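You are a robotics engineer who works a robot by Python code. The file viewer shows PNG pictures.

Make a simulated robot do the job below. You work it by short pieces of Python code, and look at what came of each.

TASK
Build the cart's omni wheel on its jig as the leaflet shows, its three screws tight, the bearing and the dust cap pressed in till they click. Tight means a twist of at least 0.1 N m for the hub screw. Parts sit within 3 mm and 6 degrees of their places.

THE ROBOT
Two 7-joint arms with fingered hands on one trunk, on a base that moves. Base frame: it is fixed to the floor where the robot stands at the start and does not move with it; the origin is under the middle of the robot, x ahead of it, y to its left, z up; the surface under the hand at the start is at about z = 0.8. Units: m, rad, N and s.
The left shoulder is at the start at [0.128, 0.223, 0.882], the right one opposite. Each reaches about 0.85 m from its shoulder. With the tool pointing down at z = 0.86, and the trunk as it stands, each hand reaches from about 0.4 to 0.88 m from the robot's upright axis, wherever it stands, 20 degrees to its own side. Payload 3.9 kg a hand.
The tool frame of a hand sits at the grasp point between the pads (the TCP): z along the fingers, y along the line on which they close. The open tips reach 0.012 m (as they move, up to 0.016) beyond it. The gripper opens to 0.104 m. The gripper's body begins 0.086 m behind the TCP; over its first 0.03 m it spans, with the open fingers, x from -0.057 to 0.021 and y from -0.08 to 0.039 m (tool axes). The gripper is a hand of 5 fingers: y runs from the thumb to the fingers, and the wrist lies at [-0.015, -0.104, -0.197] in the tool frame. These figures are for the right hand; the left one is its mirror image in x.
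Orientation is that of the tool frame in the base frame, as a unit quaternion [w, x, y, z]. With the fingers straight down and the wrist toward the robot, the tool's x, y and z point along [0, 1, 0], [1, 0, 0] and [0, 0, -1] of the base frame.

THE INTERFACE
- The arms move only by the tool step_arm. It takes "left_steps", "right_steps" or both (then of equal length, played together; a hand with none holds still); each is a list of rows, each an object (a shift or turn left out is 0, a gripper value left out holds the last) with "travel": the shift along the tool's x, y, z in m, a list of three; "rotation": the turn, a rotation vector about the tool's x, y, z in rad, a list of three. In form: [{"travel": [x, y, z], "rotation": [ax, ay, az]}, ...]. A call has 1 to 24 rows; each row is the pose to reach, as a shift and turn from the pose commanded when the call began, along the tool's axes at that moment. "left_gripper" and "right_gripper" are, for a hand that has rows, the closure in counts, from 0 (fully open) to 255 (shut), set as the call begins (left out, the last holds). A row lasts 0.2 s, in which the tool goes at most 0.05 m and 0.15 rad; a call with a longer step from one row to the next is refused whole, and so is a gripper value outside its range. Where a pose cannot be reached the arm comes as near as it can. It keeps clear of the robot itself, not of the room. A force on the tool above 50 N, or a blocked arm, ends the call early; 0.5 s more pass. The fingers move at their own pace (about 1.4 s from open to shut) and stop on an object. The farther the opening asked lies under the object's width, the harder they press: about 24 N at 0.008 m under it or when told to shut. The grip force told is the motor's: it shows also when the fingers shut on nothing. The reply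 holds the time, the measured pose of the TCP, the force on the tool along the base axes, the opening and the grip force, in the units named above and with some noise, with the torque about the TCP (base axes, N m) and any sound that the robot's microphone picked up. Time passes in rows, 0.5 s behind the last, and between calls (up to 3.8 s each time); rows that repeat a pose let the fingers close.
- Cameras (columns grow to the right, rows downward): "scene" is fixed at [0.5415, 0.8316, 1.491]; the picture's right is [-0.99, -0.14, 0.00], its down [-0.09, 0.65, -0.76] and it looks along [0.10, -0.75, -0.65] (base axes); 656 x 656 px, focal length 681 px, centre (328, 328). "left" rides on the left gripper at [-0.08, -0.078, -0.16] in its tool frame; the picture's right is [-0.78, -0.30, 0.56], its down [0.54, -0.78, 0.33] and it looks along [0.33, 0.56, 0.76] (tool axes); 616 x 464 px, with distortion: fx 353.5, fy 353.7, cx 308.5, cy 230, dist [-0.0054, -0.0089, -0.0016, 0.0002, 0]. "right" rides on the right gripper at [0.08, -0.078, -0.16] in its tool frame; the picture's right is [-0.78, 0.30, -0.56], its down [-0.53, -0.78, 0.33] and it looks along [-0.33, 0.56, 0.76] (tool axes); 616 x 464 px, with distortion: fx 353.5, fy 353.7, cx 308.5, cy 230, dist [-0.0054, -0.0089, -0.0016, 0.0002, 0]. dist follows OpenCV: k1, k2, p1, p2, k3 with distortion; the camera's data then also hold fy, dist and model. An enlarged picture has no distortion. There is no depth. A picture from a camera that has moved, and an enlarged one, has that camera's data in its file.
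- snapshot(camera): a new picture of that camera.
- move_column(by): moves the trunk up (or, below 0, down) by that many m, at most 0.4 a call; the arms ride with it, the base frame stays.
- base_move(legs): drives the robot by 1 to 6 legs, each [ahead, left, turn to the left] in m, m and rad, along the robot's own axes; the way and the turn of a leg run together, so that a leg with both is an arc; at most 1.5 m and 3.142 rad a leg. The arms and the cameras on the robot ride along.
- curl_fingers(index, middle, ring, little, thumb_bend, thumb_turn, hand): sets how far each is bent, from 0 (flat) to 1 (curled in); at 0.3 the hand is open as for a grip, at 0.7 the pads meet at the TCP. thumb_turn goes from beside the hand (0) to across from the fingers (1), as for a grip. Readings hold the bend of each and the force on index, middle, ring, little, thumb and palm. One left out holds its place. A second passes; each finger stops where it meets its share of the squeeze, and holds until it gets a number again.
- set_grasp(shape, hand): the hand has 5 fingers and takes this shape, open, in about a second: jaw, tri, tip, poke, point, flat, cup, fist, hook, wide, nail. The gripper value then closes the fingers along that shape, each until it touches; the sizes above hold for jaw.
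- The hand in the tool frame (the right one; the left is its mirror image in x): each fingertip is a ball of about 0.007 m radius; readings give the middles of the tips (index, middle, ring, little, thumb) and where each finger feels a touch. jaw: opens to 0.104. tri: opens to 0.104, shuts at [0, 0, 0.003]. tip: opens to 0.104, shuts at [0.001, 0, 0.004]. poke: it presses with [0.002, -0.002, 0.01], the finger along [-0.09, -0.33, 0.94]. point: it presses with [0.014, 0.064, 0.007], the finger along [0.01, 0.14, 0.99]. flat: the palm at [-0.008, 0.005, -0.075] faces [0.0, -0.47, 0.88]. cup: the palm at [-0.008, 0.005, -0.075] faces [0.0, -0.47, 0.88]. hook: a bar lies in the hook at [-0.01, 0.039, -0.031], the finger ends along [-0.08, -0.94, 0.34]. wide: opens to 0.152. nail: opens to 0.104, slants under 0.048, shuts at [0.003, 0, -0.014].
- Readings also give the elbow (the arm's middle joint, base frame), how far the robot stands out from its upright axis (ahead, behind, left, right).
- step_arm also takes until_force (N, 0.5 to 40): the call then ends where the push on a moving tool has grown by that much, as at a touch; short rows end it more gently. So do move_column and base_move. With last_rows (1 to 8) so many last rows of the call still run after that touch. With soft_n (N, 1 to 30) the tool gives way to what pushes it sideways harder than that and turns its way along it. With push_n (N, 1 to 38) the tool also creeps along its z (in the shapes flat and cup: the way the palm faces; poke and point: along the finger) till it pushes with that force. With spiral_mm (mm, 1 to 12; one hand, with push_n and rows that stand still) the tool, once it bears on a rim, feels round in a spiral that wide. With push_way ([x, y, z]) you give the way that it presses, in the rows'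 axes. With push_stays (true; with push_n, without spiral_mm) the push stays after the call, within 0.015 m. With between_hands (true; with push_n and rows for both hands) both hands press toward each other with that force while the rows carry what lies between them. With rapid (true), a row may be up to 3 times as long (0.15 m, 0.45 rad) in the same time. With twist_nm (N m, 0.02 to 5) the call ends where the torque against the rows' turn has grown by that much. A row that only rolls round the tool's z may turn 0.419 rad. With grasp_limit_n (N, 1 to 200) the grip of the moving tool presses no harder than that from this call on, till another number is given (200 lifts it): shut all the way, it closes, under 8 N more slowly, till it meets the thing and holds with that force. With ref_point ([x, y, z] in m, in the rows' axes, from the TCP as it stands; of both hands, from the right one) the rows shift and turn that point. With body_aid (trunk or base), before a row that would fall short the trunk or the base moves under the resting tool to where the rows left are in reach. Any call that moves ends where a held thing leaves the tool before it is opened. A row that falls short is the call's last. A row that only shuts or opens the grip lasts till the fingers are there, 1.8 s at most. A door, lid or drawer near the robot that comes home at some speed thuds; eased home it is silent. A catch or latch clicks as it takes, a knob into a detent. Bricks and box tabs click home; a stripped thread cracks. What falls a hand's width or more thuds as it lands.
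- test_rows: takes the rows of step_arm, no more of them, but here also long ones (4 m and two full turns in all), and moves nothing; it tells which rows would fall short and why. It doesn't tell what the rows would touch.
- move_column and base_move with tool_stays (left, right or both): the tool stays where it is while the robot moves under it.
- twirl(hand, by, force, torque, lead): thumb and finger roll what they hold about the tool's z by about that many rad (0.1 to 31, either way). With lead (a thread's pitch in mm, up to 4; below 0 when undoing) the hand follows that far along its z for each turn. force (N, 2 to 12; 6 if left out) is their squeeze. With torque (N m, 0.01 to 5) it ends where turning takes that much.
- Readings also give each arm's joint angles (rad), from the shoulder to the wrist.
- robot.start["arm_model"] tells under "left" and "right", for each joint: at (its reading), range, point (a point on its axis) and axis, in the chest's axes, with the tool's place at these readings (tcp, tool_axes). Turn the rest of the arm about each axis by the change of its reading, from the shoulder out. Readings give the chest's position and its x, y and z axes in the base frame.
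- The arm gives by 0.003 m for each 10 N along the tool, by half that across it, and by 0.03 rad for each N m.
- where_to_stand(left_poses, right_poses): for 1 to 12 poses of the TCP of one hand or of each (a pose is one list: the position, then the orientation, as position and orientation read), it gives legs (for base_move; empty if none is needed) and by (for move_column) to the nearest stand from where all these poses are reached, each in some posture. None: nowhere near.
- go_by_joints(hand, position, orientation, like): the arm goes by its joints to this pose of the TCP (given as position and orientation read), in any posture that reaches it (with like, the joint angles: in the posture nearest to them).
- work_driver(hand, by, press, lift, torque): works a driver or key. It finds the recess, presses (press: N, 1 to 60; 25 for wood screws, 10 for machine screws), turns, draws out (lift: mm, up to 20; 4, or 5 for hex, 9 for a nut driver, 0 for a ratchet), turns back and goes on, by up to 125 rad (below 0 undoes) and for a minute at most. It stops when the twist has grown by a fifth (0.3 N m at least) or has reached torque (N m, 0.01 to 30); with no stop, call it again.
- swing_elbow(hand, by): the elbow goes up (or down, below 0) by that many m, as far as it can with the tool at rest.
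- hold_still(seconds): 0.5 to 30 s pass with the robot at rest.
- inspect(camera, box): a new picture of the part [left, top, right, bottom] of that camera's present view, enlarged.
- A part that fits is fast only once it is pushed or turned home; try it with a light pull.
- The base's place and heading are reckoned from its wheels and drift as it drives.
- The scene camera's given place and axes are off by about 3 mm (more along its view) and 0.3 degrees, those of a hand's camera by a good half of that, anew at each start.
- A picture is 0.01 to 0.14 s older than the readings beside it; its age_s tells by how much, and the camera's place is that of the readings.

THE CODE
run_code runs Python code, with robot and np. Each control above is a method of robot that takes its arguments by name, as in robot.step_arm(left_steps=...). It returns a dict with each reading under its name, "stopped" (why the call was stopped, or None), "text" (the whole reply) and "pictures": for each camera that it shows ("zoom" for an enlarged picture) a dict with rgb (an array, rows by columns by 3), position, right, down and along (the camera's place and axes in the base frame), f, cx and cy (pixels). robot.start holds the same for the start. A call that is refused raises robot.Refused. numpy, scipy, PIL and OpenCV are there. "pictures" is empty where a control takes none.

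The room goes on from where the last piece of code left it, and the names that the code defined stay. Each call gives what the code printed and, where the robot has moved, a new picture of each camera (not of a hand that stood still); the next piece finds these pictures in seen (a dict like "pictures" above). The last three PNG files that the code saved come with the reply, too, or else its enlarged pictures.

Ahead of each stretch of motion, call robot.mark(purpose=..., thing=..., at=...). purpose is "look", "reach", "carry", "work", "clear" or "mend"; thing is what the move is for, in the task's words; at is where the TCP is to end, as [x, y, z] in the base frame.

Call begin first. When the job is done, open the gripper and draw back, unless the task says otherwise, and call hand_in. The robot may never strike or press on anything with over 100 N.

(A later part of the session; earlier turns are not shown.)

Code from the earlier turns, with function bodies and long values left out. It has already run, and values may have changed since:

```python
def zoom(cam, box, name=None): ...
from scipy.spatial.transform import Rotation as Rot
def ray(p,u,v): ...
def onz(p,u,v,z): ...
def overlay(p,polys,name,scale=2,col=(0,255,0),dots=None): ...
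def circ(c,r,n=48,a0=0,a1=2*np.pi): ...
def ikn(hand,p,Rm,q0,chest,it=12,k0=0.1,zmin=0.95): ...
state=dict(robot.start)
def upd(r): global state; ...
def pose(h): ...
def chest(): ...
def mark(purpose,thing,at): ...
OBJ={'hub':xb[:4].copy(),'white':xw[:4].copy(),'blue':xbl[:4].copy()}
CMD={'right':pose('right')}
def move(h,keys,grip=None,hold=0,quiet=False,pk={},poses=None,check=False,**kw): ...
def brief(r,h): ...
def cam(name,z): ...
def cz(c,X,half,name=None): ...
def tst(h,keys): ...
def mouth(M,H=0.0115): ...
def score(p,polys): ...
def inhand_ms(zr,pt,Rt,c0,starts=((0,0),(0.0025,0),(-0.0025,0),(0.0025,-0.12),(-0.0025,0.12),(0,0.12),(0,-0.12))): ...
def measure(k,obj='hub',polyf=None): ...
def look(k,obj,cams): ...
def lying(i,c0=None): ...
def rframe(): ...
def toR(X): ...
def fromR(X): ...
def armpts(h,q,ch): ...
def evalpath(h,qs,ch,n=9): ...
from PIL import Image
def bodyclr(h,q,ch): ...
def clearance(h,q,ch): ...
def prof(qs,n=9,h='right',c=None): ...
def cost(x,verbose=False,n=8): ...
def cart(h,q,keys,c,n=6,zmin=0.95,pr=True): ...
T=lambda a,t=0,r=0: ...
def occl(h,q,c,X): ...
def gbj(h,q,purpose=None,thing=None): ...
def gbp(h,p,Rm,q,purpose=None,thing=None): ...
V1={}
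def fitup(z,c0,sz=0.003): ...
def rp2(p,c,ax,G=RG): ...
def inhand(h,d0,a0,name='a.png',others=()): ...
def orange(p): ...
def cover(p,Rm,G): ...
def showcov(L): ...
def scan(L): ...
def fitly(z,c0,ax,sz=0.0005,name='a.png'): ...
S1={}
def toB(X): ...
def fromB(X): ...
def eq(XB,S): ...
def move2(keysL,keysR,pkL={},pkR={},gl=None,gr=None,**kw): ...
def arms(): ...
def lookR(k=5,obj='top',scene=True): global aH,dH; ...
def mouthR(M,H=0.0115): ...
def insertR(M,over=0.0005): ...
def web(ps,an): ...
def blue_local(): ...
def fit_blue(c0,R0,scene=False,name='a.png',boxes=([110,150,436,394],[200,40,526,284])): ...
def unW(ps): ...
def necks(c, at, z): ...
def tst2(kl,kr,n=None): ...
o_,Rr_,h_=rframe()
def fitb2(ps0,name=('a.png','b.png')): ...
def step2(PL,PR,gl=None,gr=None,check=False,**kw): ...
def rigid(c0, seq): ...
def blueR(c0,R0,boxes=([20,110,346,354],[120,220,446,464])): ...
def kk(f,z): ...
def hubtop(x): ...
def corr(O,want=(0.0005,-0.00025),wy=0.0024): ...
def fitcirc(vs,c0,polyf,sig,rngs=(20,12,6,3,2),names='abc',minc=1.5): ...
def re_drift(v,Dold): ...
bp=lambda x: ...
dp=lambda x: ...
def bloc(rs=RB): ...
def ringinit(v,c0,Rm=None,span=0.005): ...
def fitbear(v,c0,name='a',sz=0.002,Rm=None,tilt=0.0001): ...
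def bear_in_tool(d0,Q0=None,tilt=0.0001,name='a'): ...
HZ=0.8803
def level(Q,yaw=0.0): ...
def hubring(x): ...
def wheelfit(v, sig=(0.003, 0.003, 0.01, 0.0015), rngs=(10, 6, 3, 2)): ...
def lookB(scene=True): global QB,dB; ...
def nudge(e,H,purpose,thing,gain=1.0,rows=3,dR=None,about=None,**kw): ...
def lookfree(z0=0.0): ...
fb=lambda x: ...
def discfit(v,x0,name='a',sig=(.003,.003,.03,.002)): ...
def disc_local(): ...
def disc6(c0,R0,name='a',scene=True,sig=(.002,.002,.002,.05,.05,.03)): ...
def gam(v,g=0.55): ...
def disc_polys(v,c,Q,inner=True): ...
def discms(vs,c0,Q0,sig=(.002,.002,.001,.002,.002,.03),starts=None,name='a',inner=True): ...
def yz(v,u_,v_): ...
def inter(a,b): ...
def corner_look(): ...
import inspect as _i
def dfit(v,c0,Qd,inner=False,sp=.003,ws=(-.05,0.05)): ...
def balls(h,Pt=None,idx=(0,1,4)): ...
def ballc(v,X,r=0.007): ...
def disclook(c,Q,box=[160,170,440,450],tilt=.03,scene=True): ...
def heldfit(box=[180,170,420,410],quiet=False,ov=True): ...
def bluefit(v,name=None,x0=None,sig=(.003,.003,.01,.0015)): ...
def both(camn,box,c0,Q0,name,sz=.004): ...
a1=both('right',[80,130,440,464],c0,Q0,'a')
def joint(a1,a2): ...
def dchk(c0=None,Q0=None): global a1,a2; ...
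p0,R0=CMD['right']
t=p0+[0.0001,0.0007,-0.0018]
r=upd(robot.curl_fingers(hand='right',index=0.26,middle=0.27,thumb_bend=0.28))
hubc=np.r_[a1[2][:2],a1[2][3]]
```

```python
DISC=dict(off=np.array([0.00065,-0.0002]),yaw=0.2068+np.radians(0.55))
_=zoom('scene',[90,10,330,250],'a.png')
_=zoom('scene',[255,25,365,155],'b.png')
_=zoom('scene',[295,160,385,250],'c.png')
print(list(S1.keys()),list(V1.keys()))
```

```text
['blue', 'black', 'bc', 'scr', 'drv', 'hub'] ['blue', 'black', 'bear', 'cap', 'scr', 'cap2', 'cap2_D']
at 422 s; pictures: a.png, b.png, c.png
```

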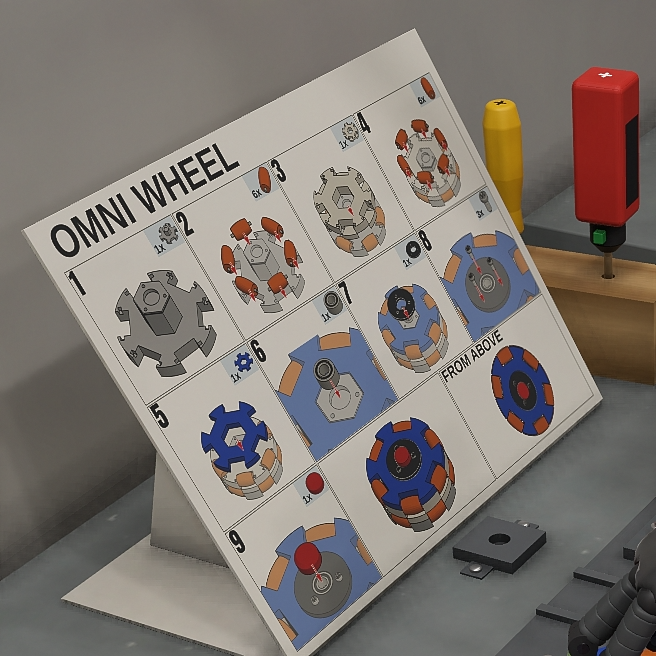

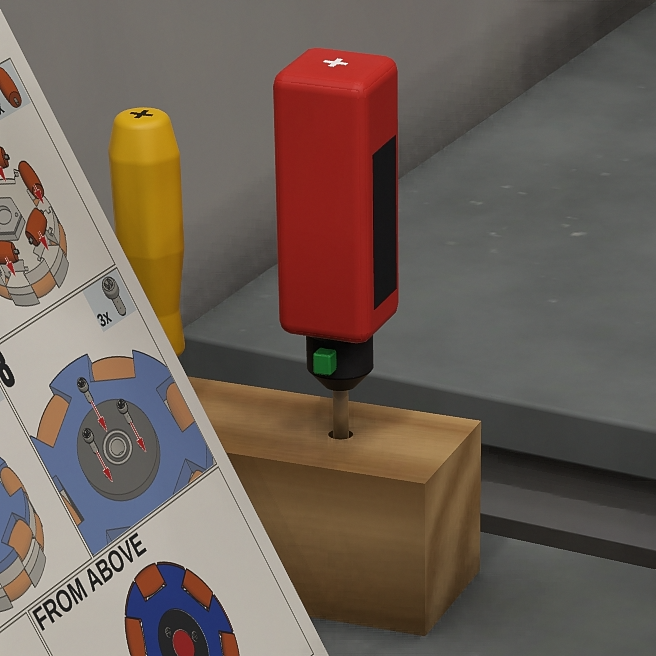

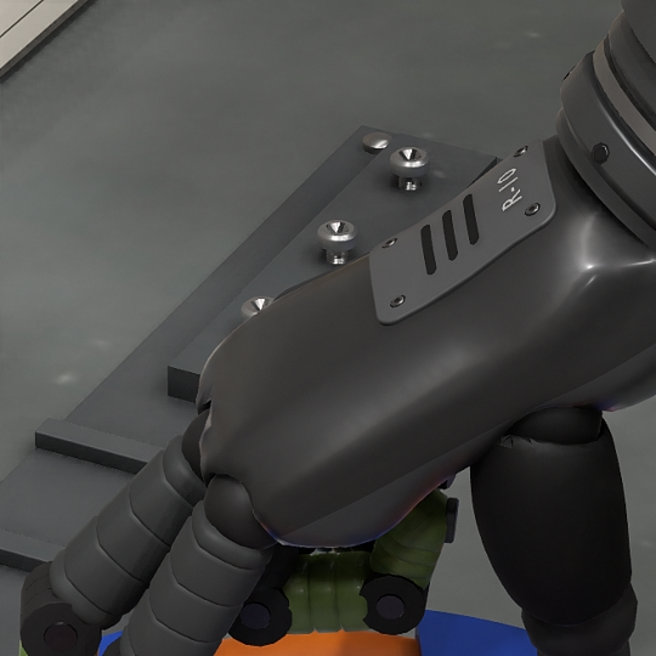

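```python
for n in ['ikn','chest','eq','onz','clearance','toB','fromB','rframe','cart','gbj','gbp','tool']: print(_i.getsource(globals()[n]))
print({k:state[k] for k in state if not k.startswith(('left','right')) and k!='text'})
vs=cam('scene',robot.snapshot(camera='scene')['pictures']['scene'])
for uv in [(455,430),(480,381),(560,208)]: print(uv,toR(onz(vs,uv,0.0)).round(3))
```

```text
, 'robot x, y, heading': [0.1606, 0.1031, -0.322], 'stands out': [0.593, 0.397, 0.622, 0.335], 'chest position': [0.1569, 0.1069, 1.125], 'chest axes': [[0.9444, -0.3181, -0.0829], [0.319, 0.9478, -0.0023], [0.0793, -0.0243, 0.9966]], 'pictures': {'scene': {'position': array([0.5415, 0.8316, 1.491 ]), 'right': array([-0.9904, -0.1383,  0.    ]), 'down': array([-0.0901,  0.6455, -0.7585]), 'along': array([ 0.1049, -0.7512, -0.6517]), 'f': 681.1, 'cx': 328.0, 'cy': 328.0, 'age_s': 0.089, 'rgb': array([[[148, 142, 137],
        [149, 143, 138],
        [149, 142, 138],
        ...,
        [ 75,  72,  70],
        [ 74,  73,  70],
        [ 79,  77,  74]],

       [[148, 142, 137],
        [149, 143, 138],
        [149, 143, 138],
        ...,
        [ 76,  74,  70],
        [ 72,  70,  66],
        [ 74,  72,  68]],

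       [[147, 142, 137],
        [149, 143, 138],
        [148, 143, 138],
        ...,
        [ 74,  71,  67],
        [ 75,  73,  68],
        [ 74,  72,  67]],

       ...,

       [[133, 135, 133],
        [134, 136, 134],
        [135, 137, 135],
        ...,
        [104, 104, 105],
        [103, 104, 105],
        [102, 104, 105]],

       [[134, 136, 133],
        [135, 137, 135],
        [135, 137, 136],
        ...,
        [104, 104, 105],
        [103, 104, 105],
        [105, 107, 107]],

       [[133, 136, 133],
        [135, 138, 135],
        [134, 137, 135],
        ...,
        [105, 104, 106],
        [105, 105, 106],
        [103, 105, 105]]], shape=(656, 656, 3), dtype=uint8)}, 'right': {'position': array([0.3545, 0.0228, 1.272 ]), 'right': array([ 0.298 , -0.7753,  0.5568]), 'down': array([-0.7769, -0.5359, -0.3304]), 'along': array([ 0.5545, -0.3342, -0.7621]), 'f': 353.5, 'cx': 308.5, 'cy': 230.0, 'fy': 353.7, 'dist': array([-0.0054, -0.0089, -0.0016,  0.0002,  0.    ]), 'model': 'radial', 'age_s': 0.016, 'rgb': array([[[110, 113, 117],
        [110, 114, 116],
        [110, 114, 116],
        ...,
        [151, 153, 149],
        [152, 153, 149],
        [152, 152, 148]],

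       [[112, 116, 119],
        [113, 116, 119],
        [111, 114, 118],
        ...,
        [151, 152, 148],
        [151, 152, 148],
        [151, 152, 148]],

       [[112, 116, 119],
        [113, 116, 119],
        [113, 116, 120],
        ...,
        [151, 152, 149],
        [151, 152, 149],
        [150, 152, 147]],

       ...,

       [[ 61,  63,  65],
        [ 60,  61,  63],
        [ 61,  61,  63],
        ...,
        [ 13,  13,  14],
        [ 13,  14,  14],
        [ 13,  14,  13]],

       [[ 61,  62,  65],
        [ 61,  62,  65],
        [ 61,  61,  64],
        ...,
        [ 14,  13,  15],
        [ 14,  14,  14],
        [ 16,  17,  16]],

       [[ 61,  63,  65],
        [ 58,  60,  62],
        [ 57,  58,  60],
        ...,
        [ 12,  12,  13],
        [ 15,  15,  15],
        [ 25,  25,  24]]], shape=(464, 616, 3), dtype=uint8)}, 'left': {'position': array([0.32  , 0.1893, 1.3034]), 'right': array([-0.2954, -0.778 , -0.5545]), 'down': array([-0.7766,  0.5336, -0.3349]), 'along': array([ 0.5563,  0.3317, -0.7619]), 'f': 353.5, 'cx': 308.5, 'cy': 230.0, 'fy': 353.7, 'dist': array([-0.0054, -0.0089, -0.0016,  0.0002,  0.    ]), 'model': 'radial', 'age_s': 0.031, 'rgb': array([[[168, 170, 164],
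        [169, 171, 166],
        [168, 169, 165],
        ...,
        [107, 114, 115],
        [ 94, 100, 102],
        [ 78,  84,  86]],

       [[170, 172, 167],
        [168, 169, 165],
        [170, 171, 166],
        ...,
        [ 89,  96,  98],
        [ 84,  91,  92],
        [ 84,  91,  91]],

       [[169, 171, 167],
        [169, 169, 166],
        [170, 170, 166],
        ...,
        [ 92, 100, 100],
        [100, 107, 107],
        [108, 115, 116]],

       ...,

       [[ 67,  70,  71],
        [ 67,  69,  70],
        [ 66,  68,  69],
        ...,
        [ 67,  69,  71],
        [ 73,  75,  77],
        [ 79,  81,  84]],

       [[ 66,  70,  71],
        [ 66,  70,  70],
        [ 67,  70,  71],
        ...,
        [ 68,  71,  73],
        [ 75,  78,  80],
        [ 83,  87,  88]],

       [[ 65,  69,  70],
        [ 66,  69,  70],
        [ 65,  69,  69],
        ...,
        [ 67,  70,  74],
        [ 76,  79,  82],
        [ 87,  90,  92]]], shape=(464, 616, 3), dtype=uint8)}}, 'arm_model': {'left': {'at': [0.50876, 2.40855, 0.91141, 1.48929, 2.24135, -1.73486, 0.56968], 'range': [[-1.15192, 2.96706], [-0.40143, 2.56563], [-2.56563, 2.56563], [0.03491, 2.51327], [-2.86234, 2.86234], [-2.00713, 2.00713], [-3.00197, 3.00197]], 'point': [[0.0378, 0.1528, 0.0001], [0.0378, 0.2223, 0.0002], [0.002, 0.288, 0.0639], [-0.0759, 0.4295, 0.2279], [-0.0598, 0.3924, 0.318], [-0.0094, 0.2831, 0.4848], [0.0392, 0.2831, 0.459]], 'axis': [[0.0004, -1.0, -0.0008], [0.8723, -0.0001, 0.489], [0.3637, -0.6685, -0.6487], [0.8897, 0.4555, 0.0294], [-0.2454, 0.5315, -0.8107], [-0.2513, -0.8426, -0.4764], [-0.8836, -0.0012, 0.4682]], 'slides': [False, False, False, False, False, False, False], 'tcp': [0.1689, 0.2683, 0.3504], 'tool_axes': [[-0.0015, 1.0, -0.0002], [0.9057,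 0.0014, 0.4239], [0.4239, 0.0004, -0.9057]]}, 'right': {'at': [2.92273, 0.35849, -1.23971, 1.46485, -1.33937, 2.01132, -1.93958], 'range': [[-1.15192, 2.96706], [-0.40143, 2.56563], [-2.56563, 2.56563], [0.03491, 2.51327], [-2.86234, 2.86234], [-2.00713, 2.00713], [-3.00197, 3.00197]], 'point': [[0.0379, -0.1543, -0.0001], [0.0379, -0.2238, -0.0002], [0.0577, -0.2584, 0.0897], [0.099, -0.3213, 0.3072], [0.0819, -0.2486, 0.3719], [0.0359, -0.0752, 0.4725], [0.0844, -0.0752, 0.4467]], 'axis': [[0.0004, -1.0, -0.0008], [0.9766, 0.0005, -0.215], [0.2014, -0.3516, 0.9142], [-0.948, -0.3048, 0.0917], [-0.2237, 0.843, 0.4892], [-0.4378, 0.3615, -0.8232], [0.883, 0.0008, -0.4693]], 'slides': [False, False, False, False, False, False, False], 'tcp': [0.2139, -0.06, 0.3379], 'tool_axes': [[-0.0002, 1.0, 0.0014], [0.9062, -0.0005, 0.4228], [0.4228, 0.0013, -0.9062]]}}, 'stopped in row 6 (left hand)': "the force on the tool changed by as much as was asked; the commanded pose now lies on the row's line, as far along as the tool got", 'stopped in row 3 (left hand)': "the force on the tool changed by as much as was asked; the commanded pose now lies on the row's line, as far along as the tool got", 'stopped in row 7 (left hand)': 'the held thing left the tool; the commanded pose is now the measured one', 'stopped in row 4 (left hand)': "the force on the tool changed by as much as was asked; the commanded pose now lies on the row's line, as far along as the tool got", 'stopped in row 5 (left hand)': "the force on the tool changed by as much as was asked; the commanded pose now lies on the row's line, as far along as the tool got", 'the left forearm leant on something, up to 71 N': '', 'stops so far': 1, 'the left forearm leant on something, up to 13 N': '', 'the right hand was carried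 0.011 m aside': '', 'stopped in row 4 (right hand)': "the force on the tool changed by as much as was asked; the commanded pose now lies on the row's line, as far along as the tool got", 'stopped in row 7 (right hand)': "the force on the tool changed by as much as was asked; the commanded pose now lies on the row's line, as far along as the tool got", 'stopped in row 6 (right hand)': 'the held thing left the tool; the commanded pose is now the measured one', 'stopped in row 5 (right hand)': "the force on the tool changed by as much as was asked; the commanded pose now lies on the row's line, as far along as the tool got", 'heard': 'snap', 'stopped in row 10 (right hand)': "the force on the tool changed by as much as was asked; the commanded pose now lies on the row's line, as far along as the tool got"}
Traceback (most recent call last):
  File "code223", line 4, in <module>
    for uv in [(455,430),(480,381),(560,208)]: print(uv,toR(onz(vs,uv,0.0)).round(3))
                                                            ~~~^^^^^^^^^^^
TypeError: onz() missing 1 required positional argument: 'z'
at 422 s; pictures: none, as the robot has not moved
```

```python
for uv in [(455,430),(480,381),(560,208)]: print(uv,toR(onz(vs,*uv,0.0)).round(3))
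print(robot.start['stands out'],state['stands out'])
```

```text
(455, 430) [ 0.391 -0.486  0.   ]
(480, 381) [ 0.387 -0.708  0.   ]
(560, 208) [ 0.398 -1.848  0.   ]
[0.509, 0.459, 0.511, 0.394] [0.593, 0.397, 0.622, 0.335]
at 422 s; pictures: none, as the robot has not moved
```

```python
vd=cam('scene',zoom('scene',[255,25,365,155]))
print('driver tip hole',toR(onz(vd,341,435,0.87)).round(4),'top',toR(onz(vd,336,62,1.027)).round(4))
for uv,z in [((481,420),0.87),((427,483),0.87),((426,634),0.80),((479,570),0.80),((189,378),0.87)]: print(uv,toR(onz(vd,*uv,z)).round(4))
print('B0 driver in robot',toR(fromB([0.814,-0.61,0.98])),'hub',toR(np.r_[OBJ['hub'][:2],0.88]),'chest',toR(chest()[0]))
q0=np.array(state['right_joint angles']); ch=chest()
tg=[('drv',(0.822,-0.468,0.98),0),('drvup',(0.822,-0.468,1.06),0),('s1',(0.647,-0.21,0.97),0),('s3',(0.647,-0.30,0.97),0),('hub',(0.481,0.081,1.05),30),('hub',(0.481,0.081,1.05),50),('hubup',(0.481,0.081,1.09),30),('cap',(0.40,-0.405,0.812),-20),('caphub',(0.481,0.081,0.9),40)]
for S in [(0.08,0),(0.11,0),(0.14,0),(0.11,-0.05),(0.14,-0.05)]:
    print(S)
    for n,X,ps_ in tg:
        q,er,pts=ikn('right',fromR(np.array(X)-np.r_[S,0]),T(ps_),q0,ch,it=40,zmin=0.98)
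        print('  ',n,ps_,'err %.4f'%er,q.round(2),'elbow',toR(pts[3]).round(2))
```

```text
driver tip hole [ 0.8172 -0.4555  0.87  ] top [ 0.8164 -0.4555  1.027 ]
(481, 420) [ 0.7698 -0.4973  0.87  ]
(427, 483) [ 0.7613 -0.4281  0.87  ]
(426, 634) [ 0.7625 -0.4295  0.8   ]
(479, 570) [ 0.7699 -0.497   0.8   ]
(189, 378) [ 0.9076 -0.4799  0.87  ]
B0 driver in robot [ 0.8108 -0.4684  0.98  ] hub [0.4826 0.0827 0.88  ] chest [-0.0047  0.0024  1.125 ]
(0.08, 0)
   drv 0 err 0.0328 [ 1.72  0.41 -0.88  0.04  1.1  -1.06 -0.44] elbow [ 0.32 -0.37  1.13]
   drvup 0 err 0.0424 [ 1.85  0.4  -0.88  0.04  1.02 -1.17 -0.41] elbow [ 0.32 -0.37  1.16]
   s1 0 err 0.0000 [ 1.45  0.8  -1.15  1.76  0.98 -1.45  0.87] elbow [ 0.27 -0.44  1.08]
   s3 0 err 0.0000 [ 1.36  0.97 -1.03  1.72  1.05 -1.38  0.66] elbow [ 0.23 -0.48  1.08]
   hub 30 err 0.0000 [ 1.79  0.22 -1.3   1.93  1.21 -1.56  1.16] elbow [ 0.35 -0.28  1.17]
   hub 50 err 0.0000 [ 1.68  0.27 -1.19  1.9   1.29 -1.45  0.74] elbow [ 0.35 -0.29  1.14]
   hubup 30 err 0.0000 [ 1.88  0.22 -1.26  1.87  1.31 -1.57  1.13] elbow [ 0.35 -0.27  1.2 ]
   cap -20 err 0.0000 [ 0.54  1.78 -1.07  2.39  0.46 -0.87  1.58] elbow [ 0.02 -0.55  1.17]
   caphub 40 err 0.0000 [ 1.53  0.3  -1.53  2.    0.91 -1.28  1.07] elbow [ 0.35 -0.3   1.08]
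(0.11, 0)
   drv 0 err 0.0022 [ 1.7   0.47 -0.84  0.12  1.08 -1.1  -0.43] elbow [ 0.33 -0.36  1.15]
   drvup 0 err 0.0169 [ 1.86  0.43 -0.85  0.04  1.01 -1.2  -0.43] elbow [ 0.32 -0.38  1.17]
   s1 0 err 0.0000 [ 1.44  0.86 -1.15  1.89  0.99 -1.48  0.94] elbow [ 0.26 -0.46  1.08]
   s3 0 err 0.0000 [ 1.33  1.04 -1.    1.84  1.06 -1.4   0.71] elbow [ 0.21 -0.5   1.08]
   hub 30 err 0.0000 [ 1.84  0.22 -1.32  2.02  1.25 -1.57  1.26] elbow [ 0.35 -0.28  1.19]
   hub 50 err 0.0000 [ 1.71  0.27 -1.2   2.    1.3  -1.46  0.84] elbow [ 0.35 -0.29  1.15]
   hubup 30 err 0.0000 [ 1.93  0.22 -1.28  1.96  1.35 -1.57  1.23] elbow [ 0.34 -0.27  1.22]
   cap -20 err 0.0000 [ 0.54  1.86 -1.17  2.46  0.33 -0.83  1.69] elbow [ 0.01 -0.54  1.19]
   caphub 40 err 0.0000 [ 1.54  0.29 -1.56  2.09  0.89 -1.33  1.17] elbow [ 0.35 -0.3   1.09]
(0.14, 0)
   drv 0 err 0.0000 [ 1.52  0.71 -0.87  0.68  1.11 -1.22 -0.15] elbow [ 0.29 -0.42  1.1 ]
   drvup 0 err 0.0000 [ 1.71  0.63 -0.85  0.51  1.05 -1.33 -0.22] elbow [ 0.3  -0.4   1.15]
   s1 0 err 0.0000 [ 1.43  0.91 -1.15  2.01  1.   -1.51  1.  ] elbow [ 0.24 -0.47  1.08]
   s3 0 err 0.0000 [ 1.29  1.11 -0.97  1.96  1.07 -1.41  0.76] elbow [ 0.19 -0.51  1.08]
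   hub 30 err 0.0000 [ 1.9   0.21 -1.34  2.09  1.29 -1.57  1.37] elbow [ 0.35 -0.27  1.21]
   hub 50 err 0.0000 [ 1.74  0.27 -1.21  2.08  1.31 -1.48  0.94] elbow [ 0.35 -0.29  1.16]
   hubup 30 err 0.0000 [ 1.99  0.21 -1.3   2.03  1.4  -1.56  1.33] elbow [ 0.34 -0.27  1.24]
   cap -20 err 0.0030 [ 0.59  1.93 -1.32  2.5   0.21 -0.78  1.76] elbow [-0.01 -0.53  1.21]
   caphub 40 err 0.0000 [ 1.56  0.27 -1.58  2.18  0.87 -1.37  1.27] elbow [ 0.35 -0.29  1.09]
(0.11, -0.05)
   drv 0 err 0.0000 [ 1.56  0.57 -0.89  0.58  1.06 -1.19 -0.1 ] elbow [ 0.32 -0.39  1.11]
   drvup 0 err 0.0000 [ 1.77  0.47 -0.87  0.35  1.01 -1.27 -0.21] elbow [ 0.33 -0.36  1.17]
   s1 0 err 0.0000 [ 1.5   0.74 -1.22  1.88  0.96 -1.52  1.05] elbow [ 0.29 -0.43  1.09]
   s3 0 err 0.0000 [ 1.39  0.94 -1.09  1.88  1.02 -1.45  0.84] elbow [ 0.23 -0.48  1.08]
   hub 30 err 0.0000 [ 1.86  0.07 -1.34  1.88  1.22 -1.56  1.28] elbow [ 0.35 -0.23  1.19]
   hub 50 err 0.0000 [ 1.73  0.13 -1.24  1.87  1.26 -1.45  0.87] elbow [ 0.36 -0.24  1.16]
   hubup 30 err 0.0000 [ 1.95  0.07 -1.31  1.82  1.32 -1.56  1.24] elbow [ 0.34 -0.23  1.22]
   cap -20 err 0.0135 [ 0.63  1.7  -1.18  2.5   0.39 -1.03  1.63] elbow [ 0.03 -0.55  1.15]
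   caphub 40 err 0.0000 [ 1.56  0.13 -1.57  1.96  0.88 -1.33  1.19] elbow [ 0.36 -0.25  1.09]
(0.14, -0.05)
   drv 0 err 0.0000 [ 1.48  0.72 -0.91  0.88  1.08 -1.24  0.04] elbow [ 0.29 -0.43  1.09]
   drvup 0 err 0.0000 [ 1.65  0.65 -0.88  0.76  1.05 -1.38 -0.02] elbow [ 0.3  -0.41  1.13]
   s1 0 err 0.0000 [ 1.5   0.78 -1.24  2.    0.97 -1.55  1.12] elbow [ 0.28 -0.44  1.09]
   s3 0 err 0.0000 [ 1.37  1.   -1.07  2.    1.03 -1.47  0.9 ] elbow [ 0.22 -0.49  1.08]
   hub 30 err 0.0000 [ 1.91  0.06 -1.36  1.95  1.26 -1.56  1.39] elbow [ 0.35 -0.22  1.21]
   hub 50 err 0.0000 [ 1.77  0.12 -1.25  1.96  1.27 -1.47  0.97] elbow [ 0.36 -0.24  1.17]
   hubup 30 err 0.0000 [ 2.01  0.06 -1.32  1.89  1.36 -1.56  1.34] elbow [ 0.34 -0.22  1.24]
   cap -20 err 0.0308 [ 0.67  1.78 -1.32  2.5   0.33 -0.9   1.66] elbow [ 0.01 -0.55  1.17]
   caphub 40 err 0.0000 [ 1.57  0.11 -1.59  2.04  0.87 -1.38  1.29] elbow [ 0.36 -0.24  1.1 ]
at 422 s; pictures: 1483_zoom.png
```

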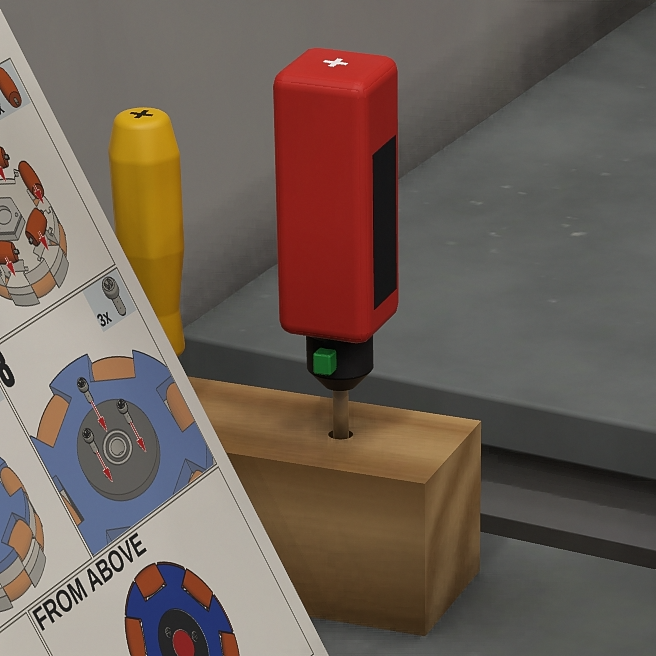

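```python
o,d=ray(vd,140,114); A0=fromR((0.8168,-0.4555,0)); u=Rr_@[np.cos(0.124),np.sin(0.124),0]; n_=np.cross(u,[0,0,1.])
s=((A0-o)@n_)/(d@n_); print('yellow top',toR(o+s*d))
o,d=ray(vd,336,62); s=((A0-o)@n_)/(d@n_); print('red top',toR(o+s*d))
for S in [(0.14,-0.03),(0.13,-0.05)]:
    print(S)
    for n,X,ps_ in [('drv',(0.812,-0.46,0.98),7),('drvup',(0.812,-0.46,1.06),7),('s1',(0.647,-0.21,0.97),15),('s3',(0.647,-0.30,0.97),7),('hub',(0.456,0.07,1.05),45),('hubup',(0.456,0.07,1.09),45),('cap',(0.40,-0.405,0.812),-20),('cap',(0.40,-0.405,0.812),-50),('cap',(0.40,-0.405,0.812),10),('caphub',(0.481,0.081,0.9),40)]:
        P=fromR(np.array(X)-np.r_[S,0])
        keys=[(CMD['right'][0]+[0,0,0.1],CMD['right'][1]),(np.r_[P[:2],max(P[2],1.0)],T(ps_)),(P,T(ps_))]
        print('  ',n,ps_,tst('right',keys))
```

```text
yellow top [ 0.9042 -0.4446  0.9966]
red top [ 0.8164 -0.4555  1.027 ]
(0.14, -0.03)
   drv 7 every row is in reach
   drvup 7 every row is in reach
   s1 15 every row is in reach
   s3 7 every row is in reach
   hub 45 every row is in reach
   hubup 45 every row is in reach
   cap -20 right hand would fall short: row 5, 6, 7, 8, 9, 10 (row 5: joint 4 at its end (1 is at the shoulder); short by 0.021 m and 0.035 rad; the last pose is in reach with the trunk moved by 0.05 m; with body_aid the robot looks for a pl
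   cap -50 right hand would fall short: row 5, 6, 7, 8, 9, 10 (row 5: joint 4 at its end (1 is at the shoulder); short by 0.017 m and 0.052 rad; the last pose is in reach with the trunk moved by 0.05 m; with body_aid the robot looks for a pl
   cap 10 right hand would fall short: row 6, 7, 8, 9, 10 (row 6: joint 4 at its end (1 is at the shoulder); short by 0.08 m and 0.07 rad; another posture of the arm reaches the last pose; with body_aid the robot looks for a place from whic
   caphub 40 every row is in reach
(0.13, -0.05)
   drv 7 every row is in reach
   drvup 7 every row is in reach
   s1 15 every row is in reach
   s3 7 every row is in reach
   hub 45 every row is in reach
   hubup 45 every row is in reach
   cap -20 right hand would fall short: row 5, 6, 7, 8, 9, 10 (row 5: joint 4 at its end (1 is at the shoulder); short by 0.011 m and 0.017 rad; the last pose is in reach with the trunk moved by 0.05 m; with body_aid the robot looks for a pl
   cap -50 right hand would fall short: row 6, 7, 8, 9, 10 (row 6: joint 4 at its end (1 is at the shoulder); short by 0.078 m and 0.209 rad; the last pose is in reach with the trunk moved by 0.05 m; with body_aid the robot looks for a place
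   cap 10 right hand would fall short: row 6, 7, 8, 9, 10 (row 6: joint 4 at its end (1 is at the shoulder); short by 0.068 m and 0.052 rad; another posture of the arm reaches the last pose; with body_aid the robot looks for a place from wh
   caphub 40 every row is in reach
at 422 s; pictures: scene
```

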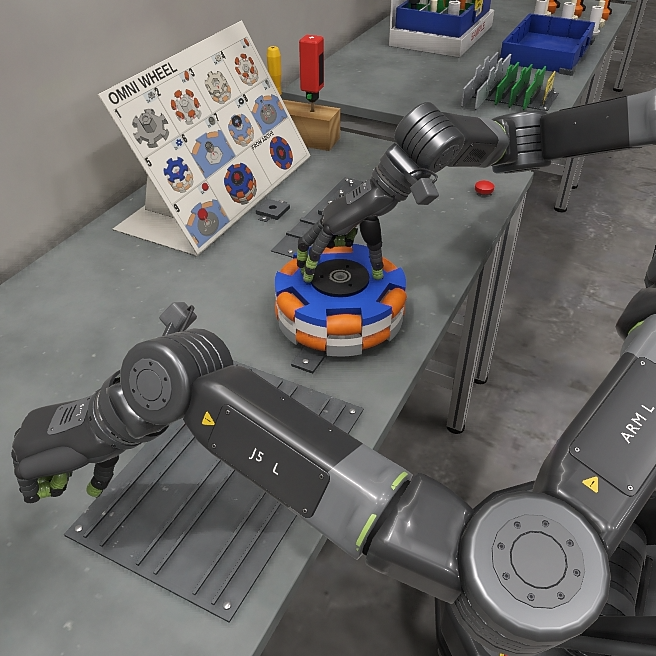

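```python
v=cam('scene',zoom('scene',[356,356,656,656]))
L=[np.array([fromR((0.333,y,0.8)) for y in np.linspace(-0.5,0.7,10)])]
for z in (0.78,):
    for r_ in (0.10,0.19): L.append(circ(fromR((0,0,z)),r_,60))
L.append(circ(fromR((0,0,0.26)),0.265,60))
overlay(gam(v),L,'a.png',1.4)
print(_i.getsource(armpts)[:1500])
```

```text
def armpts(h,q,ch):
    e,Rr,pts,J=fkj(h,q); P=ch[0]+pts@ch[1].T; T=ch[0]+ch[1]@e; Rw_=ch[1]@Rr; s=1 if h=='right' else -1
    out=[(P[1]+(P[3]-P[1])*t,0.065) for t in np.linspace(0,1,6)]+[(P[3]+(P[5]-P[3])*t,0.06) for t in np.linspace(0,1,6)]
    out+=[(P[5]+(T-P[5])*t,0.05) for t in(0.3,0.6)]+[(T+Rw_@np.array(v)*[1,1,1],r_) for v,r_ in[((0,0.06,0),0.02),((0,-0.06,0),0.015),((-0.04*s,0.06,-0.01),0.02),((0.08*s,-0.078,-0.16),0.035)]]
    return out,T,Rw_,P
at 422 s; pictures: a.png
```

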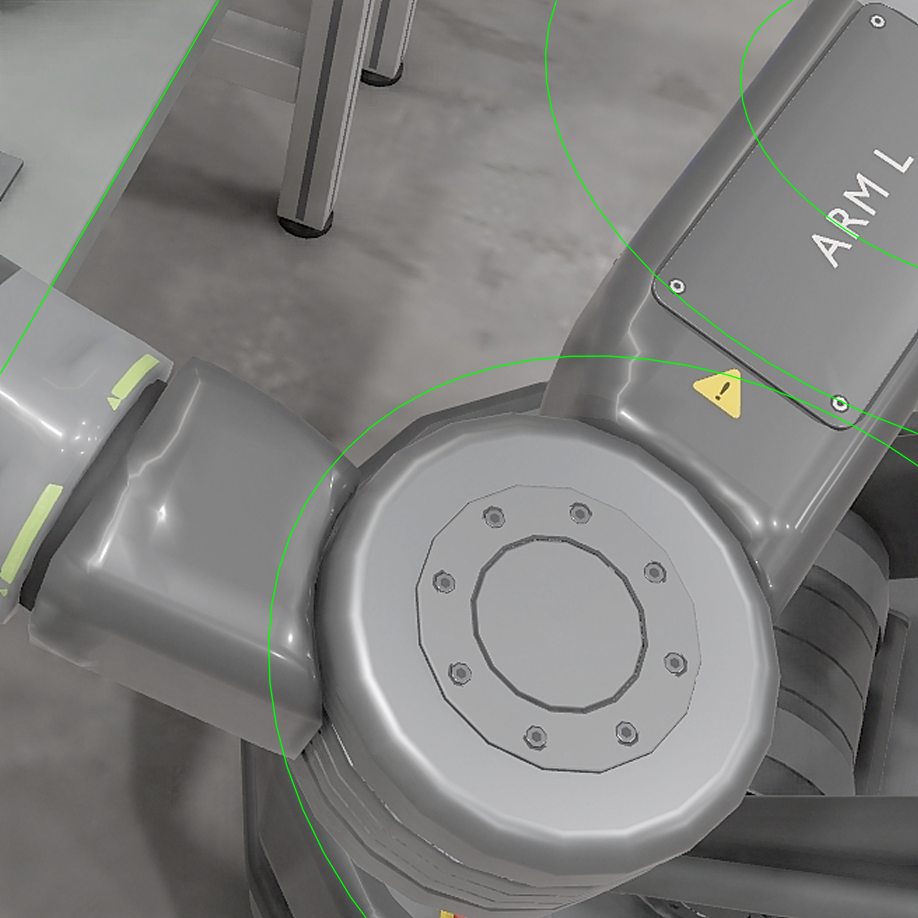

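```python
vl=cam('scene',zoom('scene',[90,10,330,250]))
BR=onz(vl,604,400,0.802); BL=onz(vl,285,662,0.802); print('bottom right',toR(BR),'bottom left',toR(BL))
ed=(BL-BR)/np.linalg.norm(BL-BR)
for uv,B_ in (((416,29),BR),((21,229),BL)):
    o,d=ray(vl,*uv); s=((B_-o)@ed)/(d@ed); print('top',toR(o+s*d))
print(toR(pose('right')[0]))
```

```text
bottom right [ 0.7841 -0.3834  0.802 ] bottom left [0.7952 0.0338 0.802 ]
top [ 0.9375 -0.3875  1.0614]
top [0.9455 0.0298 1.059 ]
[0.4712 0.0774 0.8926]
at 422 s; pictures: 1506_zoom.png
```

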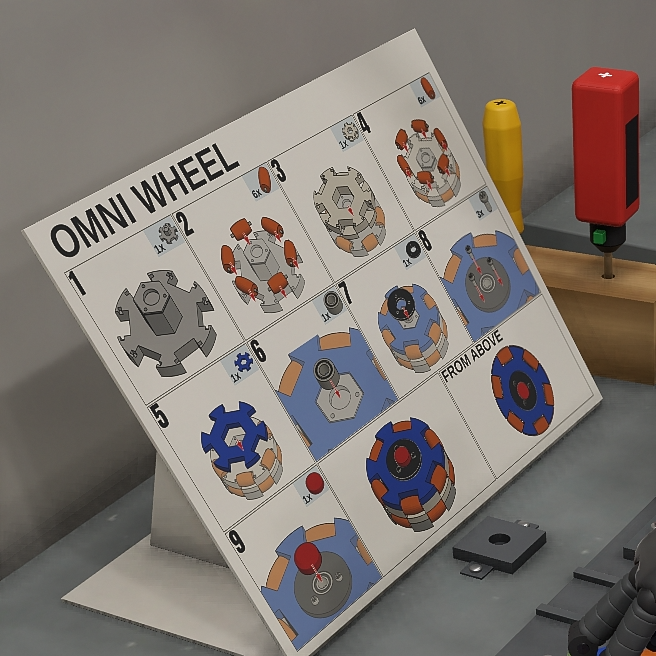

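```python
p0,R0=CMD['right']; P1=fromR((0.57,-0.385,1.07))
keys=[(p0+[0,0,0.04],R0),(fromR((0.50,-0.05,1.02)),T(24)),(P1,T(7))]
mark('reach','power driver',P1)
r=move('right',keys,check=True,grasp_limit_n=200)
r=upd(robot.set_grasp(shape='jaw',hand='right')); brief(r,'right')
# world references before the drive
vs0=cam('scene',robot.snapshot(camera='scene')['pictures']['scene'])
W_old=dict(drv=fromR((0.8165,-0.4555,1.027)),hub=np.r_[OBJ['hub'][:2],HZ]); Rr_old=Rr_.copy(); o_old=o_.copy()
arms()
```

```text
t=426.5 stop= p=[ 0.5767 -0.4421  1.0705] F=[-1.3, 0.0, -0.4] T=[-0.02, -0.02, 0.0] w=0.1057 gf=0.0 ff=[0.1, 0.1, 0.1, 0.1, 0.0, 0.0]
   | stops so far: 1
t=427.4 stop= p=[ 0.5767 -0.4422  1.0702] F=[0.5, 0.3, -0.3] T=[0.02, 0.03, -0.02] w=0.0971 gf=0.0 ff=[0.0, 0.0, 0.0, 0.0, 0.1, 0.0]
   | stops so far: 1
left q [0.749, 1.257, -0.511, 1.534, 0.836, -1.031, 0.658] elbow B [0.115 0.387 1.05 ] tcp B [0.548 0.418 0.918]
right q [1.363, 0.929, -0.618, 1.484, 1.127, -1.623, 0.187] elbow B [ 0.239 -0.622  1.081] tcp B [ 0.57  -0.528  1.07 ]
at 428 s; pictures: scene, right
```

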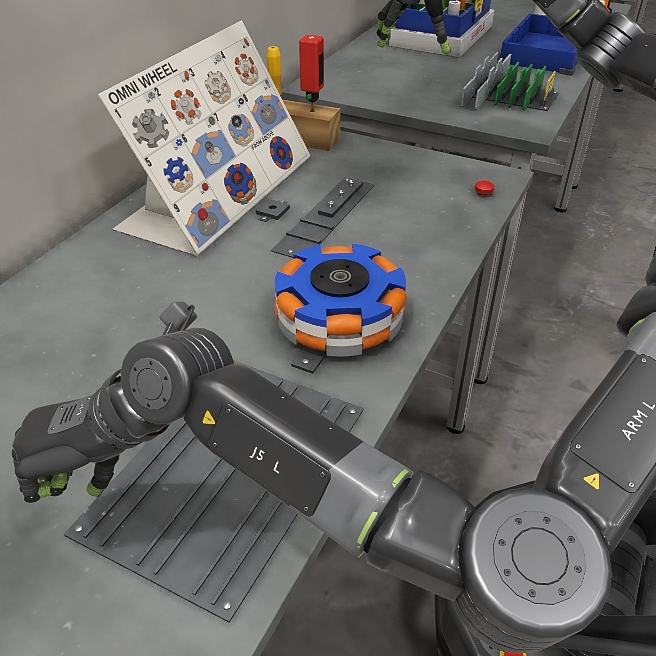

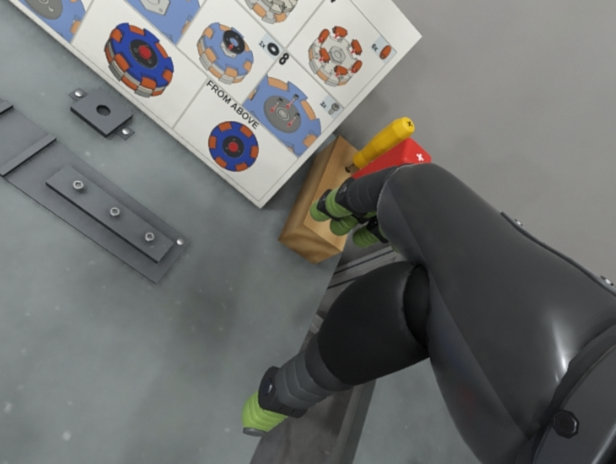

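```python
V2={}
V2['scr']=cam('right',zoom('right',[40,150,200,270],'a.png'))
V2['drv']=cam('right',zoom('right',[260,100,470,275],'b.png'))
S2={}
S2['scr']=cam('scene',zoom('scene',[305,165,375,235],'c.png'))
S2['hub']=cam('scene',zoom('scene',[270,215,410,355]))
S2['drv']=cam('scene',zoom('scene',[255,25,365,155]))
S2['cap']=cam('scene',zoom('scene',[455,158,515,218]))
```

```text
at 433 s; pictures: a.png, b.png, c.png
```

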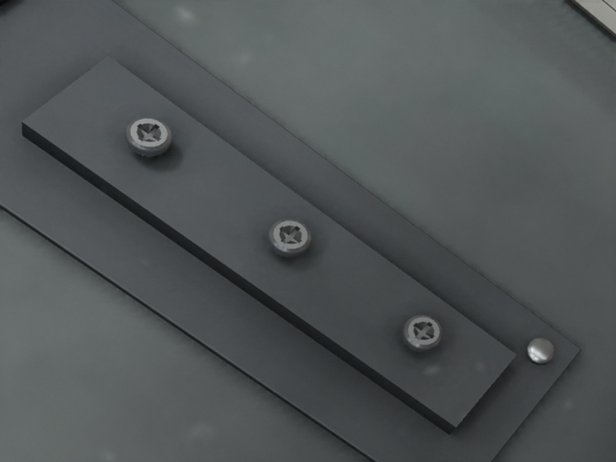

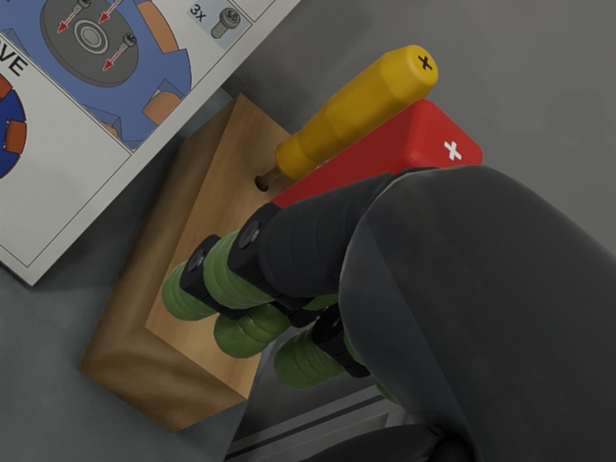

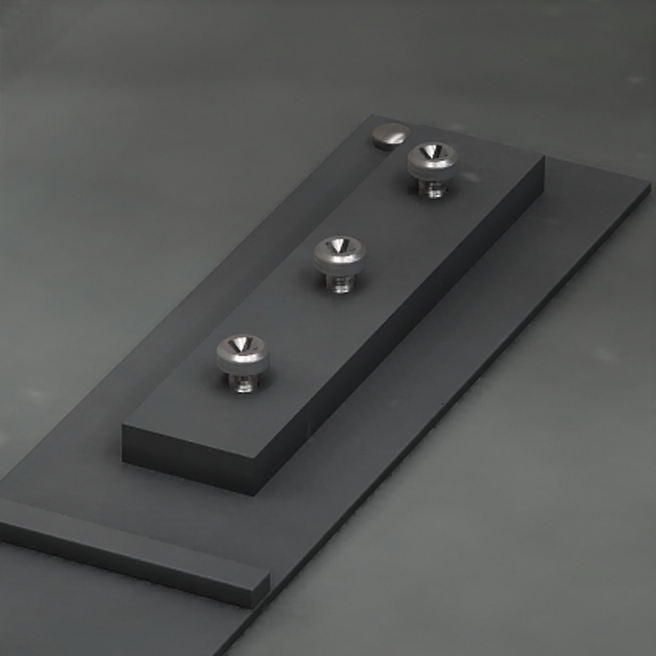

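```python
def tri(vs_uv):
    A=np.zeros((3,3)); b=np.zeros(3); rs=[]
    for v_,uv in vs_uv:
        o,d=ray(v_,*uv); d=d/np.linalg.norm(d); P=np.eye(3)-np.outer(d,d); A+=P; b+=P@o; rs.append((o,P))
    X=np.linalg.solve(A,b); return X,[round(float(np.linalg.norm(P@(X-o)))*1e3,2) for o,P in rs]
SCR=[]
for a_,b_ in [((148.5,132),(243,346)),((290,235.5),(339,247)),((423.5,330.5),(433,153))]:
    X,e_=tri([(V2['scr'],a_),(S2['scr'],b_)]); print(X,toR(X),e_,'right only',toR(onz(V2['scr'],*a_,0.821))); SCR.append(X)
X,e_=tri([(V2['drv'],(452,151)),(S2['drv'],(336,62))]); print('driver top',X,toR(X),e_); DRV=X
X,e_=tri([(V2['drv'],(426,62)),(S2['drv'],(140,114))]); print('yellow top',X,toR(X),e_); YEL=X
for a_,b_ in [((146,327),(427,483)),((80,369),(426,634)),((248,399),(481,420))]:
    X,e_=tri([(V2['drv'],a_),(S2['drv'],b_)]); print('block',toR(X),e_)
mark('reach','power driver',pose('right')[0]+Rr_@[0.14,-0.04,0])
r=upd(robot.base_move(legs=[[0.14,-0.04,0]])); brief(r,'right'); print(state['robot x, y, heading'],state['stands out'])
o_,Rr_,h_=rframe(); hd=h_
for h in ('left','right'): CMD[h]=pose(h)
```

```text
[ 0.7079 -0.2939  0.8195] [ 0.6448 -0.2034  0.8195] [0.38, 0.38] right only [ 0.6446 -0.2037  0.821 ]
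[ 0.6937 -0.3369  0.8193] [ 0.645  -0.2487  0.8193] [0.1, 0.1] right only [ 0.6444 -0.2489  0.821 ]
[ 0.6795 -0.3797  0.8193] [ 0.6451 -0.2938  0.8193] [0.4, 0.4] right only [ 0.6448 -0.2938  0.821 ]
driver top [ 0.7919 -0.5923  1.0257] [ 0.8189 -0.4598  1.0257] [0.33, 0.33]
yellow top [ 0.8791 -0.6102  0.9955] [ 0.9073 -0.4492  0.9955] [0.71, 0.71]
block [ 0.7634 -0.4307  0.8692] [1.0, 1.0]
block [ 0.7646 -0.4314  0.7994] [1.19, 1.19]
block [ 0.7715 -0.4998  0.8692] [0.64, 0.64]
t=435.5 stop= p=[ 0.698  -0.5243  1.0692] F=[0.1, 0.3, -0.7] T=[0.03, 0.01, -0.04] w=0.0975 gf=0.0 ff=[0.0, 0.0, 0.0, 0.0, 0.0, 0.1]
   | stops so far: 1
[0.2767, 0.0213, -0.323] [0.647, 0.396, 0.621, 0.553]
at 436 s; pictures: scene, right, left
```

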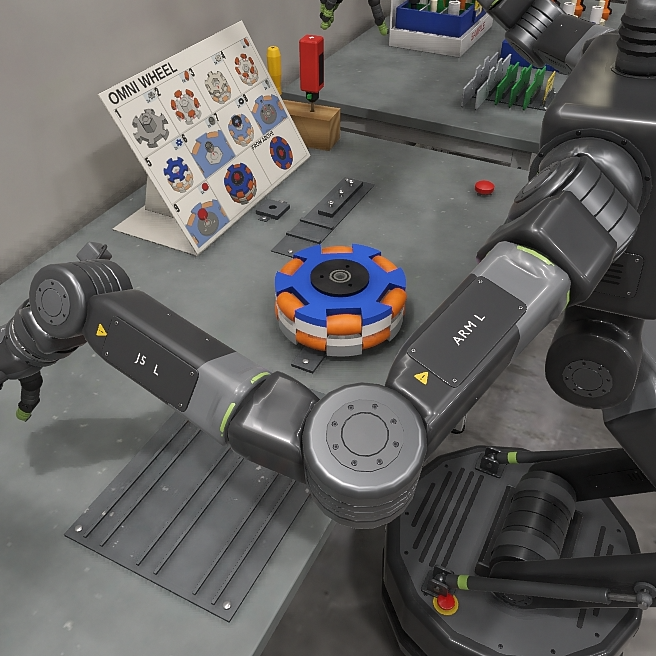

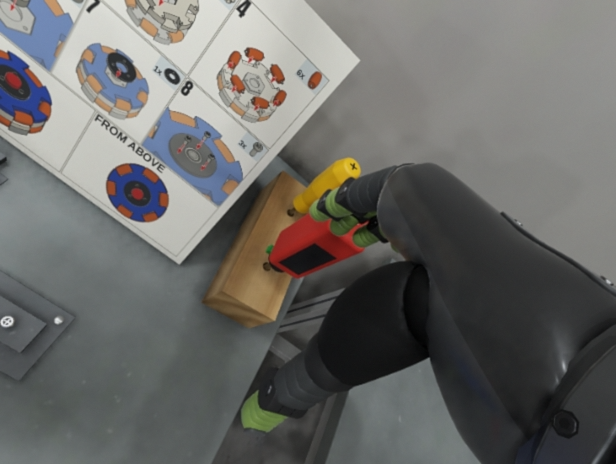

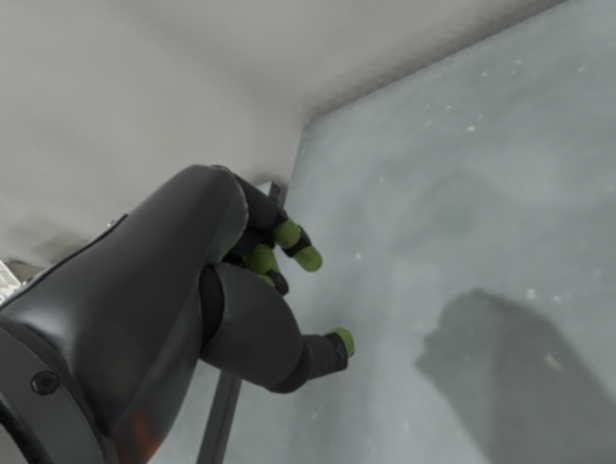

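```python
V2['drv2']=cam('right',zoom('right',[185,145,425,335]))
Image.fromarray(gam(V2['drv2'])['rgb']).resize((1232,int(1232*V2['drv2']['rgb'].shape[0]/V2['drv2']['rgb'].shape[1])),Image.LANCZOS).save('a.png')
V2['s3']=cam('right',zoom('right',[0,280,100,355],'b.png'))
print(V2['drv2']['rgb'].shape, robot.snapshot(camera='scene')['pictures']['scene']['position'])
```

```text
(462, 616, 3) [0.5415 0.8317 1.491 ]
at 440 s; pictures: a.png, b.png
```

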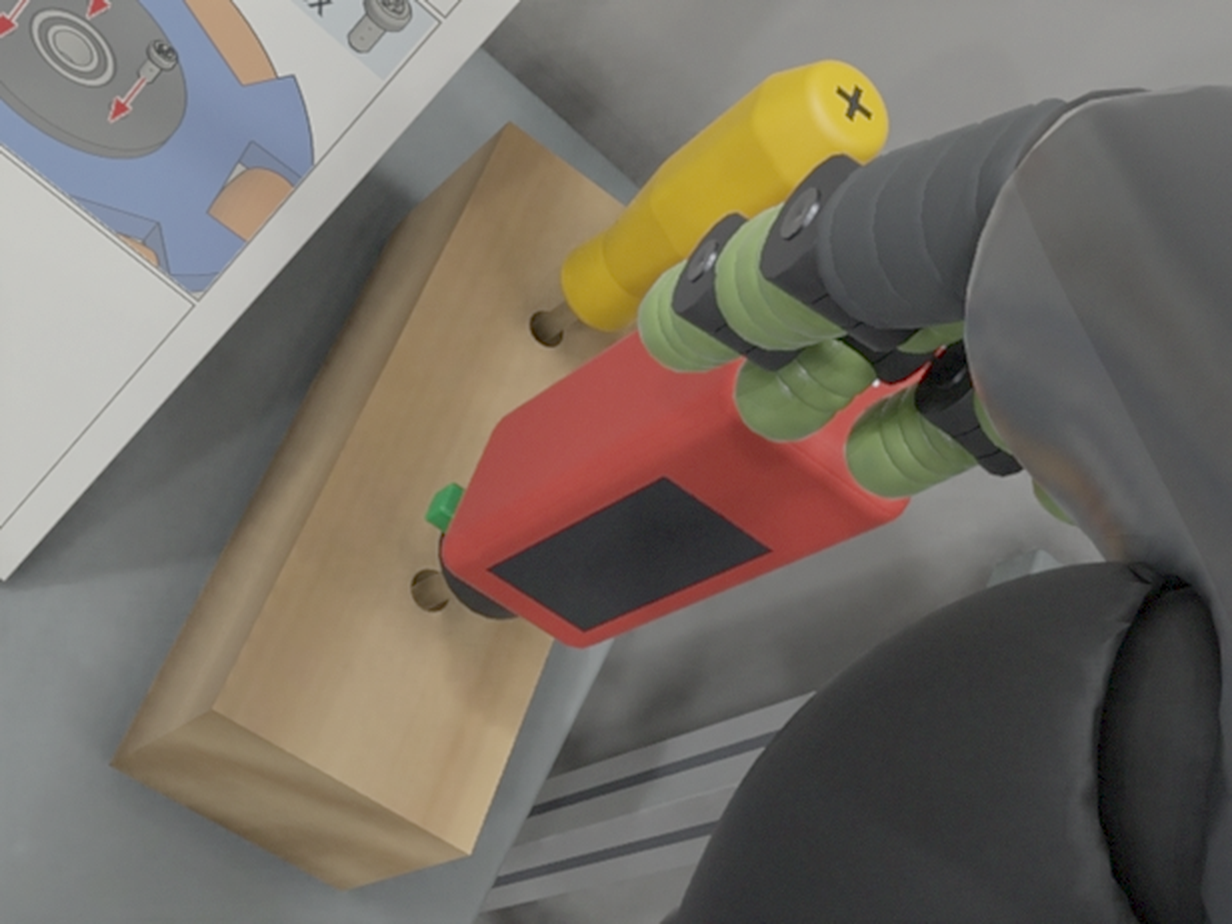

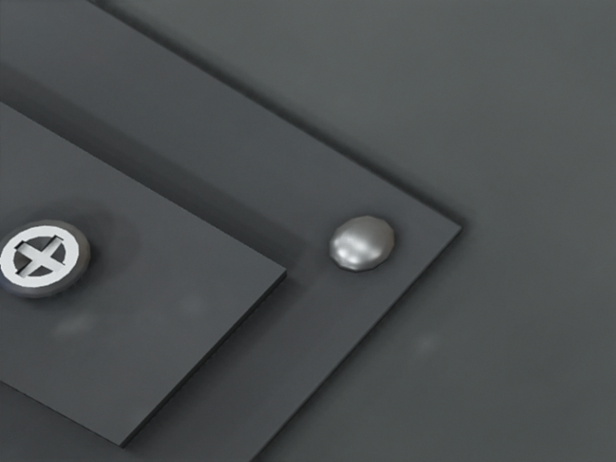

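```python
v2=V2['drv2']; h2=lambda uv:(uv[0]/2-0.25,uv[1]/2-0.25)
A=[];B=[]
for uo,un,z in [((146,327),(213,711),0.8695),((80,369),(111,765),0.80),((248,399),(470,853),0.8695),((241,93),(509,121),0.8695),((175,431),(346,889),0.80)]:
    A.append(onz(V2['drv'],*uo,z)); B.append(onz(v2,*h2(un),z))
A.append(onz(V2['scr'],423.5,330.5,0.8195)); B.append(onz(V2['s3'],39,257,0.8195))
A.append(onz(V2['scr'],580,349,0.802)); B.append(onz(V2['s3'],463,228,0.802))
A=np.array(A);B=np.array(B); print(((B-A)*1e3).round(1)); print(toR(B).round(4))
print('hole',onz(v2,*h2((432,590)),0.8695),toR(onz(v2,*h2((432,590)),0.8695)),'yellow hole',toR(onz(v2,*h2((547,328)),0.8695)))
```

```text
[[-0.5  1.8  0. ]
 [-0.8  2.6  0. ]
 [ 0.3  1.4  0. ]
 [ 0.5  1.9  0. ]
 [-1.   1.4  0. ]
 [-0.7  1.3  0. ]
 [-0.3  0.7  0. ]]
[[ 0.6278 -0.3877  0.8695]
 [ 0.6284 -0.3876  0.8   ]
 [ 0.6363 -0.4569  0.8695]
 [ 0.8174 -0.3658  0.8695]
 [ 0.6371 -0.4576  0.8   ]
 [ 0.5086 -0.2513  0.8195]
 [ 0.5426 -0.2912  0.802 ]]
hole [ 0.7938 -0.591   0.8695] [ 0.6848 -0.4165  0.8695] yellow hole [ 0.7697 -0.4066  0.8695]
at 440 s; pictures: none, as the robot has not moved
```

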